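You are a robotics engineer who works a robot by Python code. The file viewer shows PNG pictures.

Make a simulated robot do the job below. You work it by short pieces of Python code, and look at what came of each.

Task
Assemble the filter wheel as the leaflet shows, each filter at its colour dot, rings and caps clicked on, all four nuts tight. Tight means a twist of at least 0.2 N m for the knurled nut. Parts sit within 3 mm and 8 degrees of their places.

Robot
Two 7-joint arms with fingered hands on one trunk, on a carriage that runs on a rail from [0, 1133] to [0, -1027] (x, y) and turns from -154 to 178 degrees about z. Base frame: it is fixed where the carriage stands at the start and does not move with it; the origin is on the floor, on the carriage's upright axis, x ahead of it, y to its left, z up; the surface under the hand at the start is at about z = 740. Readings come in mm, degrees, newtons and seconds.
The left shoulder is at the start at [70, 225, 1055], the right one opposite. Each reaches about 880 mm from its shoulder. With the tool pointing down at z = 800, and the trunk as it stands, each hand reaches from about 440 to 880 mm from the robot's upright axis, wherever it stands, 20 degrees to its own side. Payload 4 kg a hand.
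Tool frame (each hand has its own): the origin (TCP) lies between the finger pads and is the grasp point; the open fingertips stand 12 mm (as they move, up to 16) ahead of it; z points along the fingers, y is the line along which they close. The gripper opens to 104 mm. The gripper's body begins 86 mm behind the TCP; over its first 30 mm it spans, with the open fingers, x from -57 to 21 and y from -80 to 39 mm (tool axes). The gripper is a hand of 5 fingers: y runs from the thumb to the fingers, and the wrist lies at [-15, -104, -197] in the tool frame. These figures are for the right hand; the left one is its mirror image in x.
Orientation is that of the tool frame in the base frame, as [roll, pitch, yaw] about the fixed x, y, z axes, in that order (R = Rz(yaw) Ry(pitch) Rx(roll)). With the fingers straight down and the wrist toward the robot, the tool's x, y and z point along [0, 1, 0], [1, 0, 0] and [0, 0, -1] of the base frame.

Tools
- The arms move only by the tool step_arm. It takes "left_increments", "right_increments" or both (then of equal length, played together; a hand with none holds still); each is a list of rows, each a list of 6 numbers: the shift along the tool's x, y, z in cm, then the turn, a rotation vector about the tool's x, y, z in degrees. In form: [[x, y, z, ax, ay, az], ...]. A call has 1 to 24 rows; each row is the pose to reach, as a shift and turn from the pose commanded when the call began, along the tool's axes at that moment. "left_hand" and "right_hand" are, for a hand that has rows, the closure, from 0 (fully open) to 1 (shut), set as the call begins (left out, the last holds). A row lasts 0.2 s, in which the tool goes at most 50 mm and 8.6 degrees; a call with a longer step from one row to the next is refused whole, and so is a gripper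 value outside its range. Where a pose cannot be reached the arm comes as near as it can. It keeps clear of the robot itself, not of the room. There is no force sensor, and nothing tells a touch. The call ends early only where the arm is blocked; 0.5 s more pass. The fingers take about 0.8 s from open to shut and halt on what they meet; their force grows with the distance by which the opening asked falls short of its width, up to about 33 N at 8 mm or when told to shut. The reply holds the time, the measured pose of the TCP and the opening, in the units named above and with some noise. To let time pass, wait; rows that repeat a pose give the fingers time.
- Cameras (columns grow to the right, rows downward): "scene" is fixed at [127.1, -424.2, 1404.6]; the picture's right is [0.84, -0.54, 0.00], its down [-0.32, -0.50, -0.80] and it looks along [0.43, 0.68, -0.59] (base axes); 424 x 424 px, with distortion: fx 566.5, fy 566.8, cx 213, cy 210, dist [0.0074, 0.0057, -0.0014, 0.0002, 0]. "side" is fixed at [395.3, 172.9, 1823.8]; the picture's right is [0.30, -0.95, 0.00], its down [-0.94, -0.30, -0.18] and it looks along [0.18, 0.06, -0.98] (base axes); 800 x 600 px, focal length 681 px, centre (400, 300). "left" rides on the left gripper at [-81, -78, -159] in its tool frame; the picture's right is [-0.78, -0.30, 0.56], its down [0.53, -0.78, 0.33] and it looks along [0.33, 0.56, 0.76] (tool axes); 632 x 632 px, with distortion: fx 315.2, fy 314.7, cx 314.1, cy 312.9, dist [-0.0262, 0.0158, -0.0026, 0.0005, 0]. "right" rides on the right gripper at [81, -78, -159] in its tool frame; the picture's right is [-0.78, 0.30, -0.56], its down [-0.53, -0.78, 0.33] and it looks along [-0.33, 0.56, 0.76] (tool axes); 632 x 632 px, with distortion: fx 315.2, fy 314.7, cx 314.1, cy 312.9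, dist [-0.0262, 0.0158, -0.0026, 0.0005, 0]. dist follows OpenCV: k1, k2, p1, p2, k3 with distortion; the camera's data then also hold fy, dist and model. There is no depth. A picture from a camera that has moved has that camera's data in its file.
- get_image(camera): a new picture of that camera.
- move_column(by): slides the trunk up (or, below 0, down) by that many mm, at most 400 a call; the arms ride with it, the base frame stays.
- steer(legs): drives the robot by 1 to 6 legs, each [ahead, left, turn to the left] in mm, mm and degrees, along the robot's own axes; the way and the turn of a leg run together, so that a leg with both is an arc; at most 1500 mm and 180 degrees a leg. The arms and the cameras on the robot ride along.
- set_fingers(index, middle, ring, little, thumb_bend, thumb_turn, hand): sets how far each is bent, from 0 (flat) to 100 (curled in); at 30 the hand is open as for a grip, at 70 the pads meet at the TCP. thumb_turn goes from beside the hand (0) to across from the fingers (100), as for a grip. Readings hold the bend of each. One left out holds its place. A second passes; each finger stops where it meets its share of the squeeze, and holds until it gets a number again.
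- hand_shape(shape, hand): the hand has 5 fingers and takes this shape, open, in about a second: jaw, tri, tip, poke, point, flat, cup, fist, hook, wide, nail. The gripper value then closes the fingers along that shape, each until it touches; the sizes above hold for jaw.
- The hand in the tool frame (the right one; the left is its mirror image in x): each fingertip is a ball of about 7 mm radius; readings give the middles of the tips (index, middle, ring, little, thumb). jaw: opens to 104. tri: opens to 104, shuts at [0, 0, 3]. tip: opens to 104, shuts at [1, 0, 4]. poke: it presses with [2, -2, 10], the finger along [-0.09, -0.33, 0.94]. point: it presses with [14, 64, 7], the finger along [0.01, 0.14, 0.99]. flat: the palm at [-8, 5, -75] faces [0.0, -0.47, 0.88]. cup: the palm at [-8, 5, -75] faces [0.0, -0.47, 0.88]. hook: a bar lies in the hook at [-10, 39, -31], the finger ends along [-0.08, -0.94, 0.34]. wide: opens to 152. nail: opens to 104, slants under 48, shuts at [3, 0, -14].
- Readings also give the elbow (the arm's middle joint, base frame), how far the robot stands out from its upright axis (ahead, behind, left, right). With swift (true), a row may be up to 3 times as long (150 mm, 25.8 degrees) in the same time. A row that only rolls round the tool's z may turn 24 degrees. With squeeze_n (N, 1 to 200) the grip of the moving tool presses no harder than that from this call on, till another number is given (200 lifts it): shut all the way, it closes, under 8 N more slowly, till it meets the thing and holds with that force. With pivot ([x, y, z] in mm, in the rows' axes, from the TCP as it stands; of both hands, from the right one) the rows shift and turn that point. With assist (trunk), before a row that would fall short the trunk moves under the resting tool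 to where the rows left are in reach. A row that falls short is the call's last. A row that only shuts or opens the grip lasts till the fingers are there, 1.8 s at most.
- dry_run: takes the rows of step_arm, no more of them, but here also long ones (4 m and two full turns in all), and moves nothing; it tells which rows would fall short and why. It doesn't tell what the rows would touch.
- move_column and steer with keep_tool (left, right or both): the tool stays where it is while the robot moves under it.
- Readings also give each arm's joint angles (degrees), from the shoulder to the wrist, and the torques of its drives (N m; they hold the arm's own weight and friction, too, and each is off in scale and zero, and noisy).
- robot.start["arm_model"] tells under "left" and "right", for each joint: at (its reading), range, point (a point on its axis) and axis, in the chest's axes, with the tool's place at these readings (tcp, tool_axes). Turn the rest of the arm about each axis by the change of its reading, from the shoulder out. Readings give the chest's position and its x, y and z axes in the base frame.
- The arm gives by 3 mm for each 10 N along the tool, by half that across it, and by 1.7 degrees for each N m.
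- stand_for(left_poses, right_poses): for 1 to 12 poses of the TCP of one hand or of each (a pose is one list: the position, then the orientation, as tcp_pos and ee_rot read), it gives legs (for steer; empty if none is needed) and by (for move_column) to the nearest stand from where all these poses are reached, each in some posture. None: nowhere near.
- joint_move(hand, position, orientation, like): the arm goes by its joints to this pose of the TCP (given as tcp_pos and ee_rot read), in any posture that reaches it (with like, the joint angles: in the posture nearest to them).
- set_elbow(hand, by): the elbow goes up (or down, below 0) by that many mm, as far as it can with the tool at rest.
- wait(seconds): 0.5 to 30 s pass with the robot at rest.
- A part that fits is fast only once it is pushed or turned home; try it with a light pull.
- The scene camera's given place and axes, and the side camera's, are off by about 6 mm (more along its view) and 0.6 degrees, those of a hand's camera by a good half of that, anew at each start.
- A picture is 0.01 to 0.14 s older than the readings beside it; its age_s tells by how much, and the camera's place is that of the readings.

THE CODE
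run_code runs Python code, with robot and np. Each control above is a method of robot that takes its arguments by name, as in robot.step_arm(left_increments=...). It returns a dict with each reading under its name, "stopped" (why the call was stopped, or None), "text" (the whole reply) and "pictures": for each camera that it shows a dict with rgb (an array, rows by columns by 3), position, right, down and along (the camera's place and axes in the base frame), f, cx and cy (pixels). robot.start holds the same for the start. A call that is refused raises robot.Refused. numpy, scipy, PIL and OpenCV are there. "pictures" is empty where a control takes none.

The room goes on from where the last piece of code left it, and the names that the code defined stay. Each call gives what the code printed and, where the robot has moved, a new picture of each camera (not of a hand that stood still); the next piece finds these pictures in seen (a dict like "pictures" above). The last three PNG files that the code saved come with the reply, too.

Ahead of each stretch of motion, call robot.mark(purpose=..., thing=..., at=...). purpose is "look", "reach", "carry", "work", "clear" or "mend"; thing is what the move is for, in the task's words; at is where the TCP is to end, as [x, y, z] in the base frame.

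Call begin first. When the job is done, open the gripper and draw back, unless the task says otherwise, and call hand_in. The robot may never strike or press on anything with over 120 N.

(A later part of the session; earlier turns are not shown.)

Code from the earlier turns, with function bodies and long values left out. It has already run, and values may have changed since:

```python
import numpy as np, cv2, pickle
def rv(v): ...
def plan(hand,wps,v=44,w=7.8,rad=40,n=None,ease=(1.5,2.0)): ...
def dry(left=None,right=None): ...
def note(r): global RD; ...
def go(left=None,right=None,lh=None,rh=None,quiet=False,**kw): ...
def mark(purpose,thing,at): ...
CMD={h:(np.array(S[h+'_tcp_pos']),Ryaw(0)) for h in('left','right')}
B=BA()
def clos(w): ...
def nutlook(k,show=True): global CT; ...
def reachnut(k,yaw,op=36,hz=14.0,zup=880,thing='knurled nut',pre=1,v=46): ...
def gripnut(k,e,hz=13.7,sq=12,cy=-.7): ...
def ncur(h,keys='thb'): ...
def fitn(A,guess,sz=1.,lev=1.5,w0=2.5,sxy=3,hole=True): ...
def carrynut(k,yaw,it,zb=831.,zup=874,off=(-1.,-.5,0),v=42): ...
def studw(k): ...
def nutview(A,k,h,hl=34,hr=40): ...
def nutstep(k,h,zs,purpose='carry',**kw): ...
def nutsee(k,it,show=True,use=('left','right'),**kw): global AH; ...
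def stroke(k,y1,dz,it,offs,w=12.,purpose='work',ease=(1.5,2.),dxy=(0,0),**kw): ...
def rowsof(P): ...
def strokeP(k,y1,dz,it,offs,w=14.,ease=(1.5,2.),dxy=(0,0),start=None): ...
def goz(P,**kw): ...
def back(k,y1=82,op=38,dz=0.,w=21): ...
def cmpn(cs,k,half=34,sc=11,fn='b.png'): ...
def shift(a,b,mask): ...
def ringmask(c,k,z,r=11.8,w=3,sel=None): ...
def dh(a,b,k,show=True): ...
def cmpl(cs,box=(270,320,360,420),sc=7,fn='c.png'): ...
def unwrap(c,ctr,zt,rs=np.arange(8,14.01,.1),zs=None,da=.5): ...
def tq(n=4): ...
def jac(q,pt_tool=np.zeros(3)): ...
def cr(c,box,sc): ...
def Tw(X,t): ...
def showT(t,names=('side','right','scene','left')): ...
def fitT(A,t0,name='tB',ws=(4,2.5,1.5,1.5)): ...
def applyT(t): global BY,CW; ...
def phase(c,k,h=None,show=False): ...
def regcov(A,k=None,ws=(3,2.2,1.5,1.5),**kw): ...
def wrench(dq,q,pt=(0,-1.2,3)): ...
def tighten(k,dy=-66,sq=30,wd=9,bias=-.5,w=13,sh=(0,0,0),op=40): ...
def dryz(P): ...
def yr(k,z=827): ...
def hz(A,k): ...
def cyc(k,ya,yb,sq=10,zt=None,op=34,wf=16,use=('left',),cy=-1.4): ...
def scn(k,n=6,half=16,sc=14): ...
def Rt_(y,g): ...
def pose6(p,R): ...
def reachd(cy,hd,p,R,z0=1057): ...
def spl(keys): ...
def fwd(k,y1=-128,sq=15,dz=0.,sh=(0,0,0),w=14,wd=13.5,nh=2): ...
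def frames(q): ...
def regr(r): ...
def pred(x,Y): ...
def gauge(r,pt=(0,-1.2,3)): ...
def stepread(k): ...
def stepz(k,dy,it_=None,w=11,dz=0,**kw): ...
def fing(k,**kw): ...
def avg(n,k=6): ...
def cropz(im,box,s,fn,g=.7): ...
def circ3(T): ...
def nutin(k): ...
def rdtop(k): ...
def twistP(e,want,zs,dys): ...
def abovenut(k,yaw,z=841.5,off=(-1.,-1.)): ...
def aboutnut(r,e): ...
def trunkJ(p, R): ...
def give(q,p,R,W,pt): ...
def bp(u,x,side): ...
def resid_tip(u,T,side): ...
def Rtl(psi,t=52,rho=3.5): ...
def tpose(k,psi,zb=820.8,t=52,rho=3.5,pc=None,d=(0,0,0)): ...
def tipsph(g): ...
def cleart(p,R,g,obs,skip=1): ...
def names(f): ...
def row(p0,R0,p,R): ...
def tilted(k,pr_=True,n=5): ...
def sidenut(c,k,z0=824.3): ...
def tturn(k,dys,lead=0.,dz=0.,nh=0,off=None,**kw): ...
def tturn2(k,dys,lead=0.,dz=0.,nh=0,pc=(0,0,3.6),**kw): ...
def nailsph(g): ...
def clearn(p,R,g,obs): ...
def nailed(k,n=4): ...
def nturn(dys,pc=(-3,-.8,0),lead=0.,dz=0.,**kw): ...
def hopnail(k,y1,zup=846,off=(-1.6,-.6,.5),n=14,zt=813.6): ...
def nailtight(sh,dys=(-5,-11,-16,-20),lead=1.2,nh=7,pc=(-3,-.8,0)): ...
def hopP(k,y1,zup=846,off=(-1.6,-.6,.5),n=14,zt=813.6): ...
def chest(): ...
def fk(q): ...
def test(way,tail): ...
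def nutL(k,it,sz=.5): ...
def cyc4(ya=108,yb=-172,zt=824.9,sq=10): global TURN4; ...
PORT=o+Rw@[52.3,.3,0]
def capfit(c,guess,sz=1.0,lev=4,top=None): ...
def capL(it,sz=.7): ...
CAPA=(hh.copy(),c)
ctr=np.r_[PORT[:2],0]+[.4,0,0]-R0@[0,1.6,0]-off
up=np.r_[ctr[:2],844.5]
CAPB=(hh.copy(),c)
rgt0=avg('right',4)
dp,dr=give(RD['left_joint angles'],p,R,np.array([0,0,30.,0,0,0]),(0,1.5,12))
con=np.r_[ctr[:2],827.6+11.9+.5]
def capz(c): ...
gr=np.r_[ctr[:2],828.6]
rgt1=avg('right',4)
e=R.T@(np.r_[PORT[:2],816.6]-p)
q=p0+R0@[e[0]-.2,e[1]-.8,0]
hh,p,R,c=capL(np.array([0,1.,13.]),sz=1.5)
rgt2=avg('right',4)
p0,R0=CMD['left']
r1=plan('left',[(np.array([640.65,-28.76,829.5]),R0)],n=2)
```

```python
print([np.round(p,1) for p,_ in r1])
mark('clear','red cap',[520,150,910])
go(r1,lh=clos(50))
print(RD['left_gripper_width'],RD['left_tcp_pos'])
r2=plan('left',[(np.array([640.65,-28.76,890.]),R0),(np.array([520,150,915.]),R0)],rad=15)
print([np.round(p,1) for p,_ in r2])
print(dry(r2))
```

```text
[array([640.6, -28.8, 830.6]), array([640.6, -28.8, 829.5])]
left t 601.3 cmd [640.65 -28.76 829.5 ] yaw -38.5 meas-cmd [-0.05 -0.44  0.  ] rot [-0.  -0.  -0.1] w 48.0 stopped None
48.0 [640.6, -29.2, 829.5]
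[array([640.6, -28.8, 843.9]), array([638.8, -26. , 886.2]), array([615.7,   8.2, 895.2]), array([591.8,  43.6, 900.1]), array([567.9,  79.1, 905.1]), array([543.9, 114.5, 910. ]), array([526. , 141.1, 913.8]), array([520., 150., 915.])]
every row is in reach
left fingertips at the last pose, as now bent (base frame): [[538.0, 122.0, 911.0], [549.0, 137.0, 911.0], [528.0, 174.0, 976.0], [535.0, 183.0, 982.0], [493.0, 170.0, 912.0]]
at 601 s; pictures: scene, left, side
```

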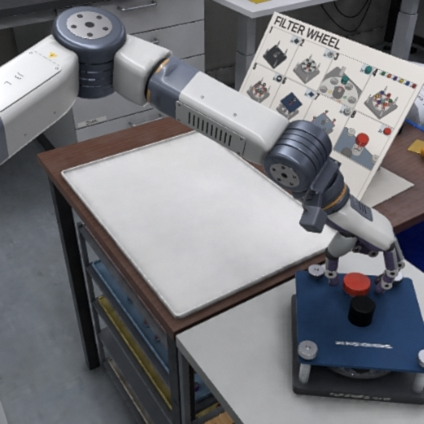

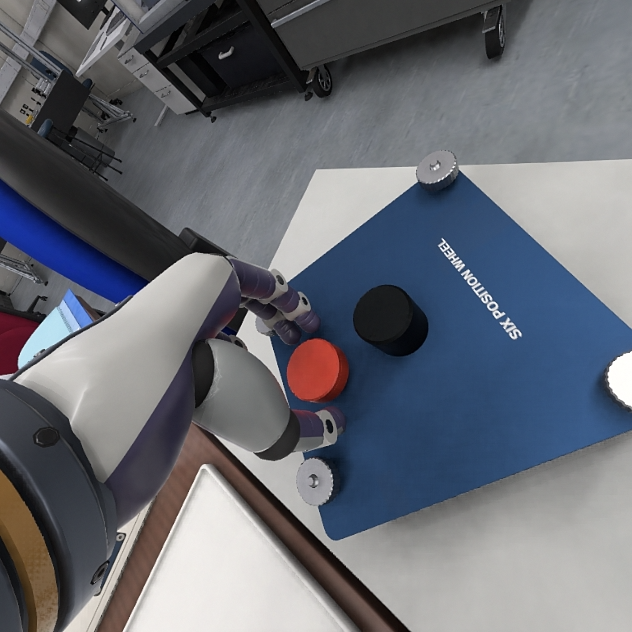

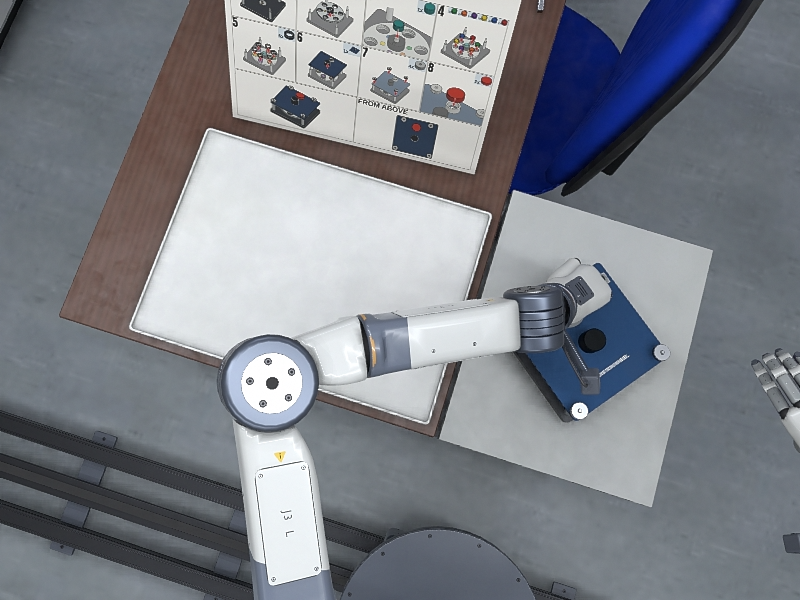

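```python
mark('clear','red cap',[520,150,915])
go(plan('left',[(np.array([640.65,-28.76,875.]),R0)]))
r3=plan('left',[(np.array([520,150,915.]),R0)])
go(r3,lh=0)
print(RD['left_gripper_width'],RD['left_tcp_pos'],RD['right_gripper_width'],RD['right_tcp_pos'])
```

```text
left t 602.4 cmd [640.65 -28.76 875.  ] yaw -38.5 meas-cmd [-2.45 -0.34 -0.1 ] rot [ 0.06  0.08 -0.1 ] w 50.3 stopped None
left t 604.4 cmd [520. 150. 915.] yaw -38.5 meas-cmd [-0.7 -1.1 -0.7] rot [ 0.   0.  -0.3] w 96.2 stopped None
96.2 [519.3, 148.9, 914.3] 103.8 [609.4, -345.3, 841.5]
at 605 s; pictures: scene, left, side
```

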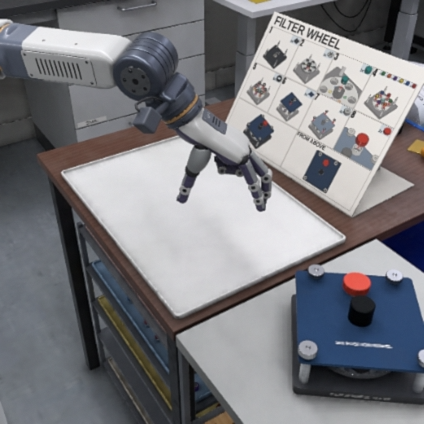

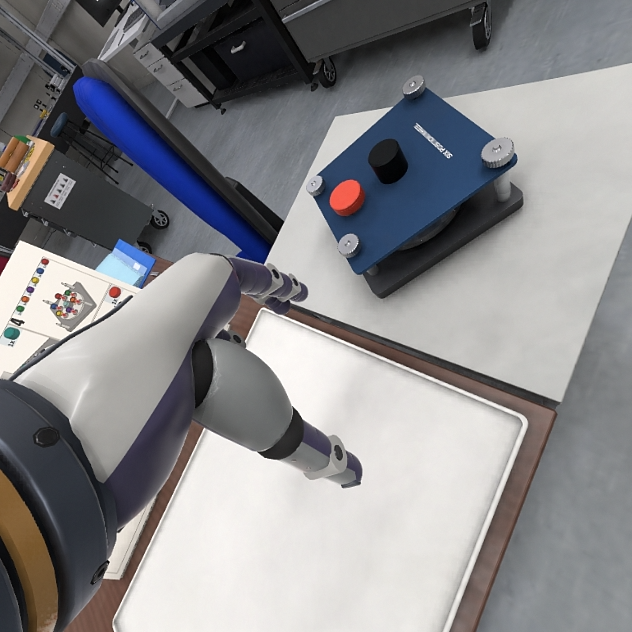

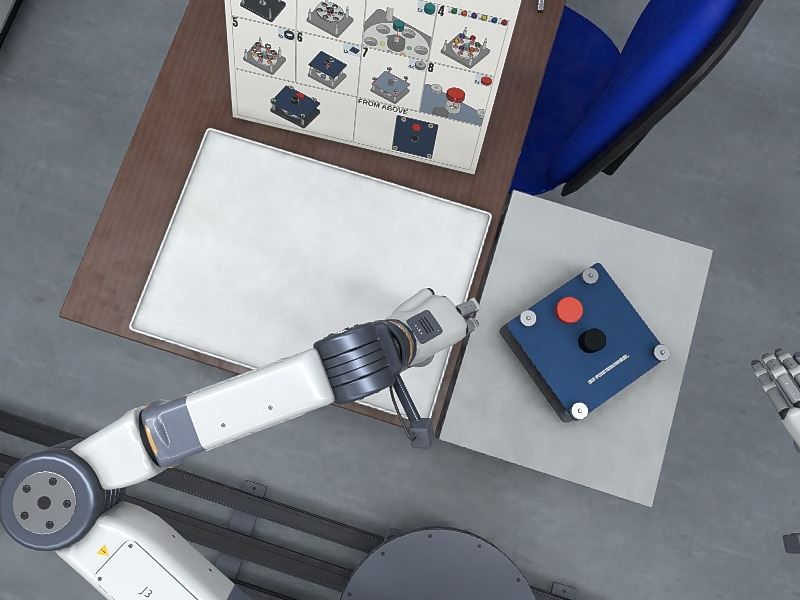

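```python
from PIL import Image
def crop(cam,box,s,fn,n=4):
    ims=[robot.get_image(camera=cam)['pictures'][cam]['rgb'].astype(float) for _ in range(n)]
    im=Image.fromarray(np.mean(ims,0).astype(np.uint8)).crop(box)
    im.resize((im.width*s,im.height*s),Image.LANCZOS).save(fn)
crop('side',(330,90,700,440),3,'fin_side.png')
crop('left',(290,60,540,310),4,'fin_left.png')
crop('scene',(274,240,424,410),5,'fin_scene.png')
```

```text
at 612 s; pictures: fin_side.png, fin_left.png, fin_scene.png
```

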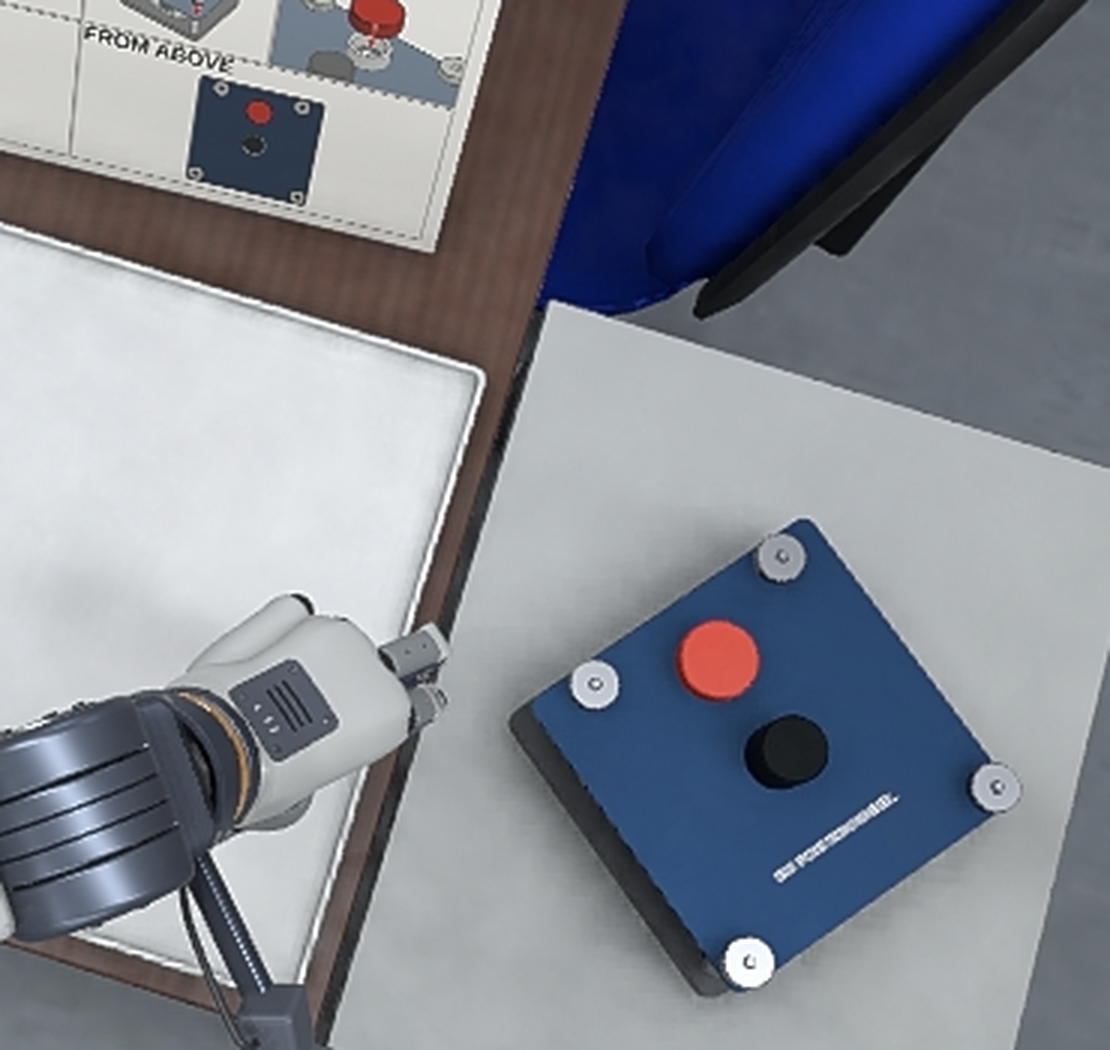

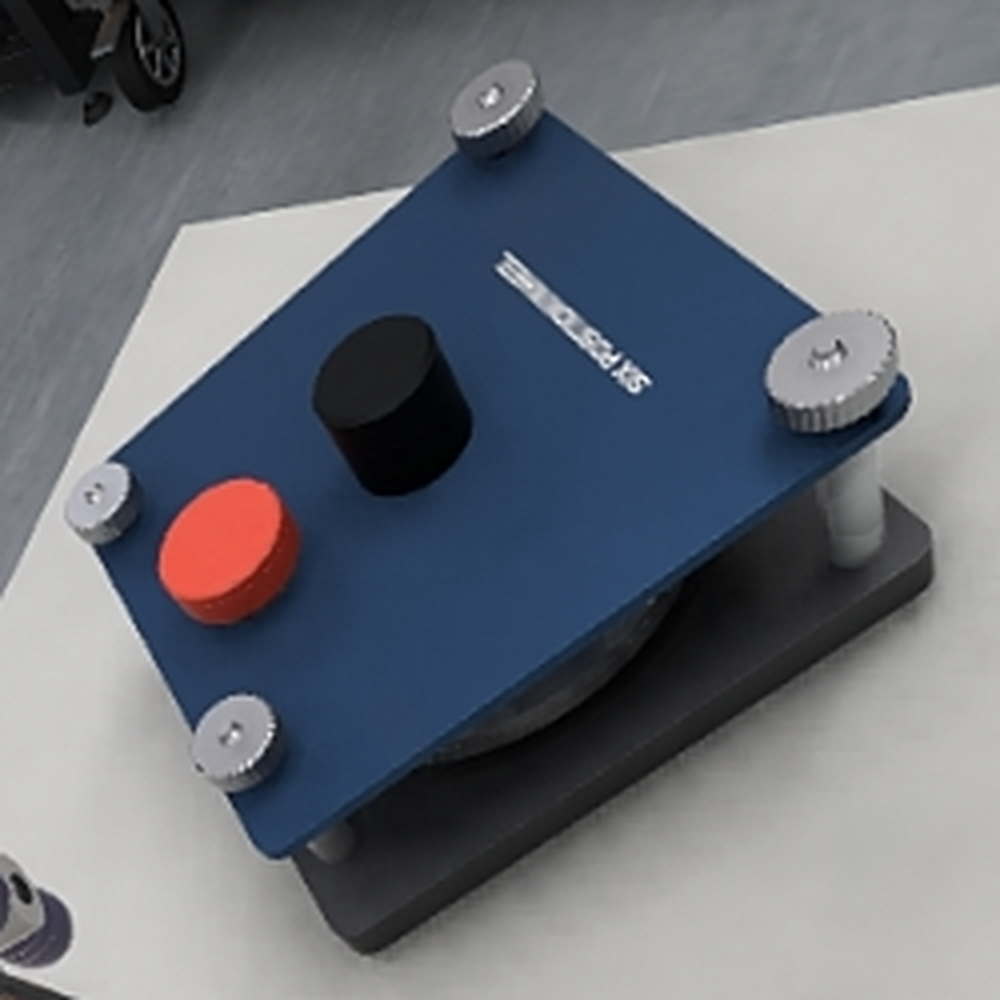

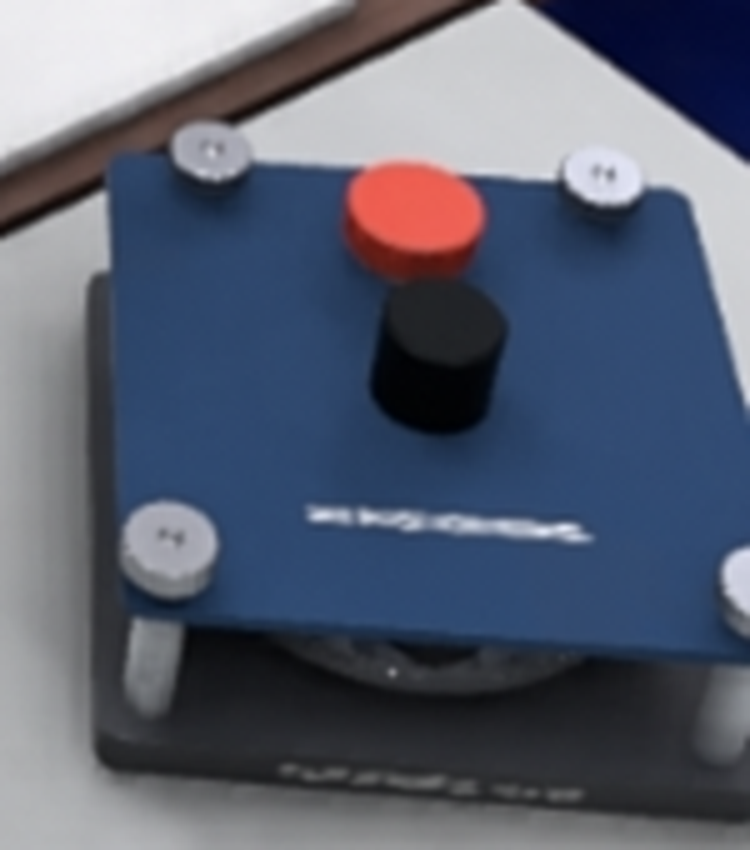

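Request:
hand_in()

```text
Handed in.
```

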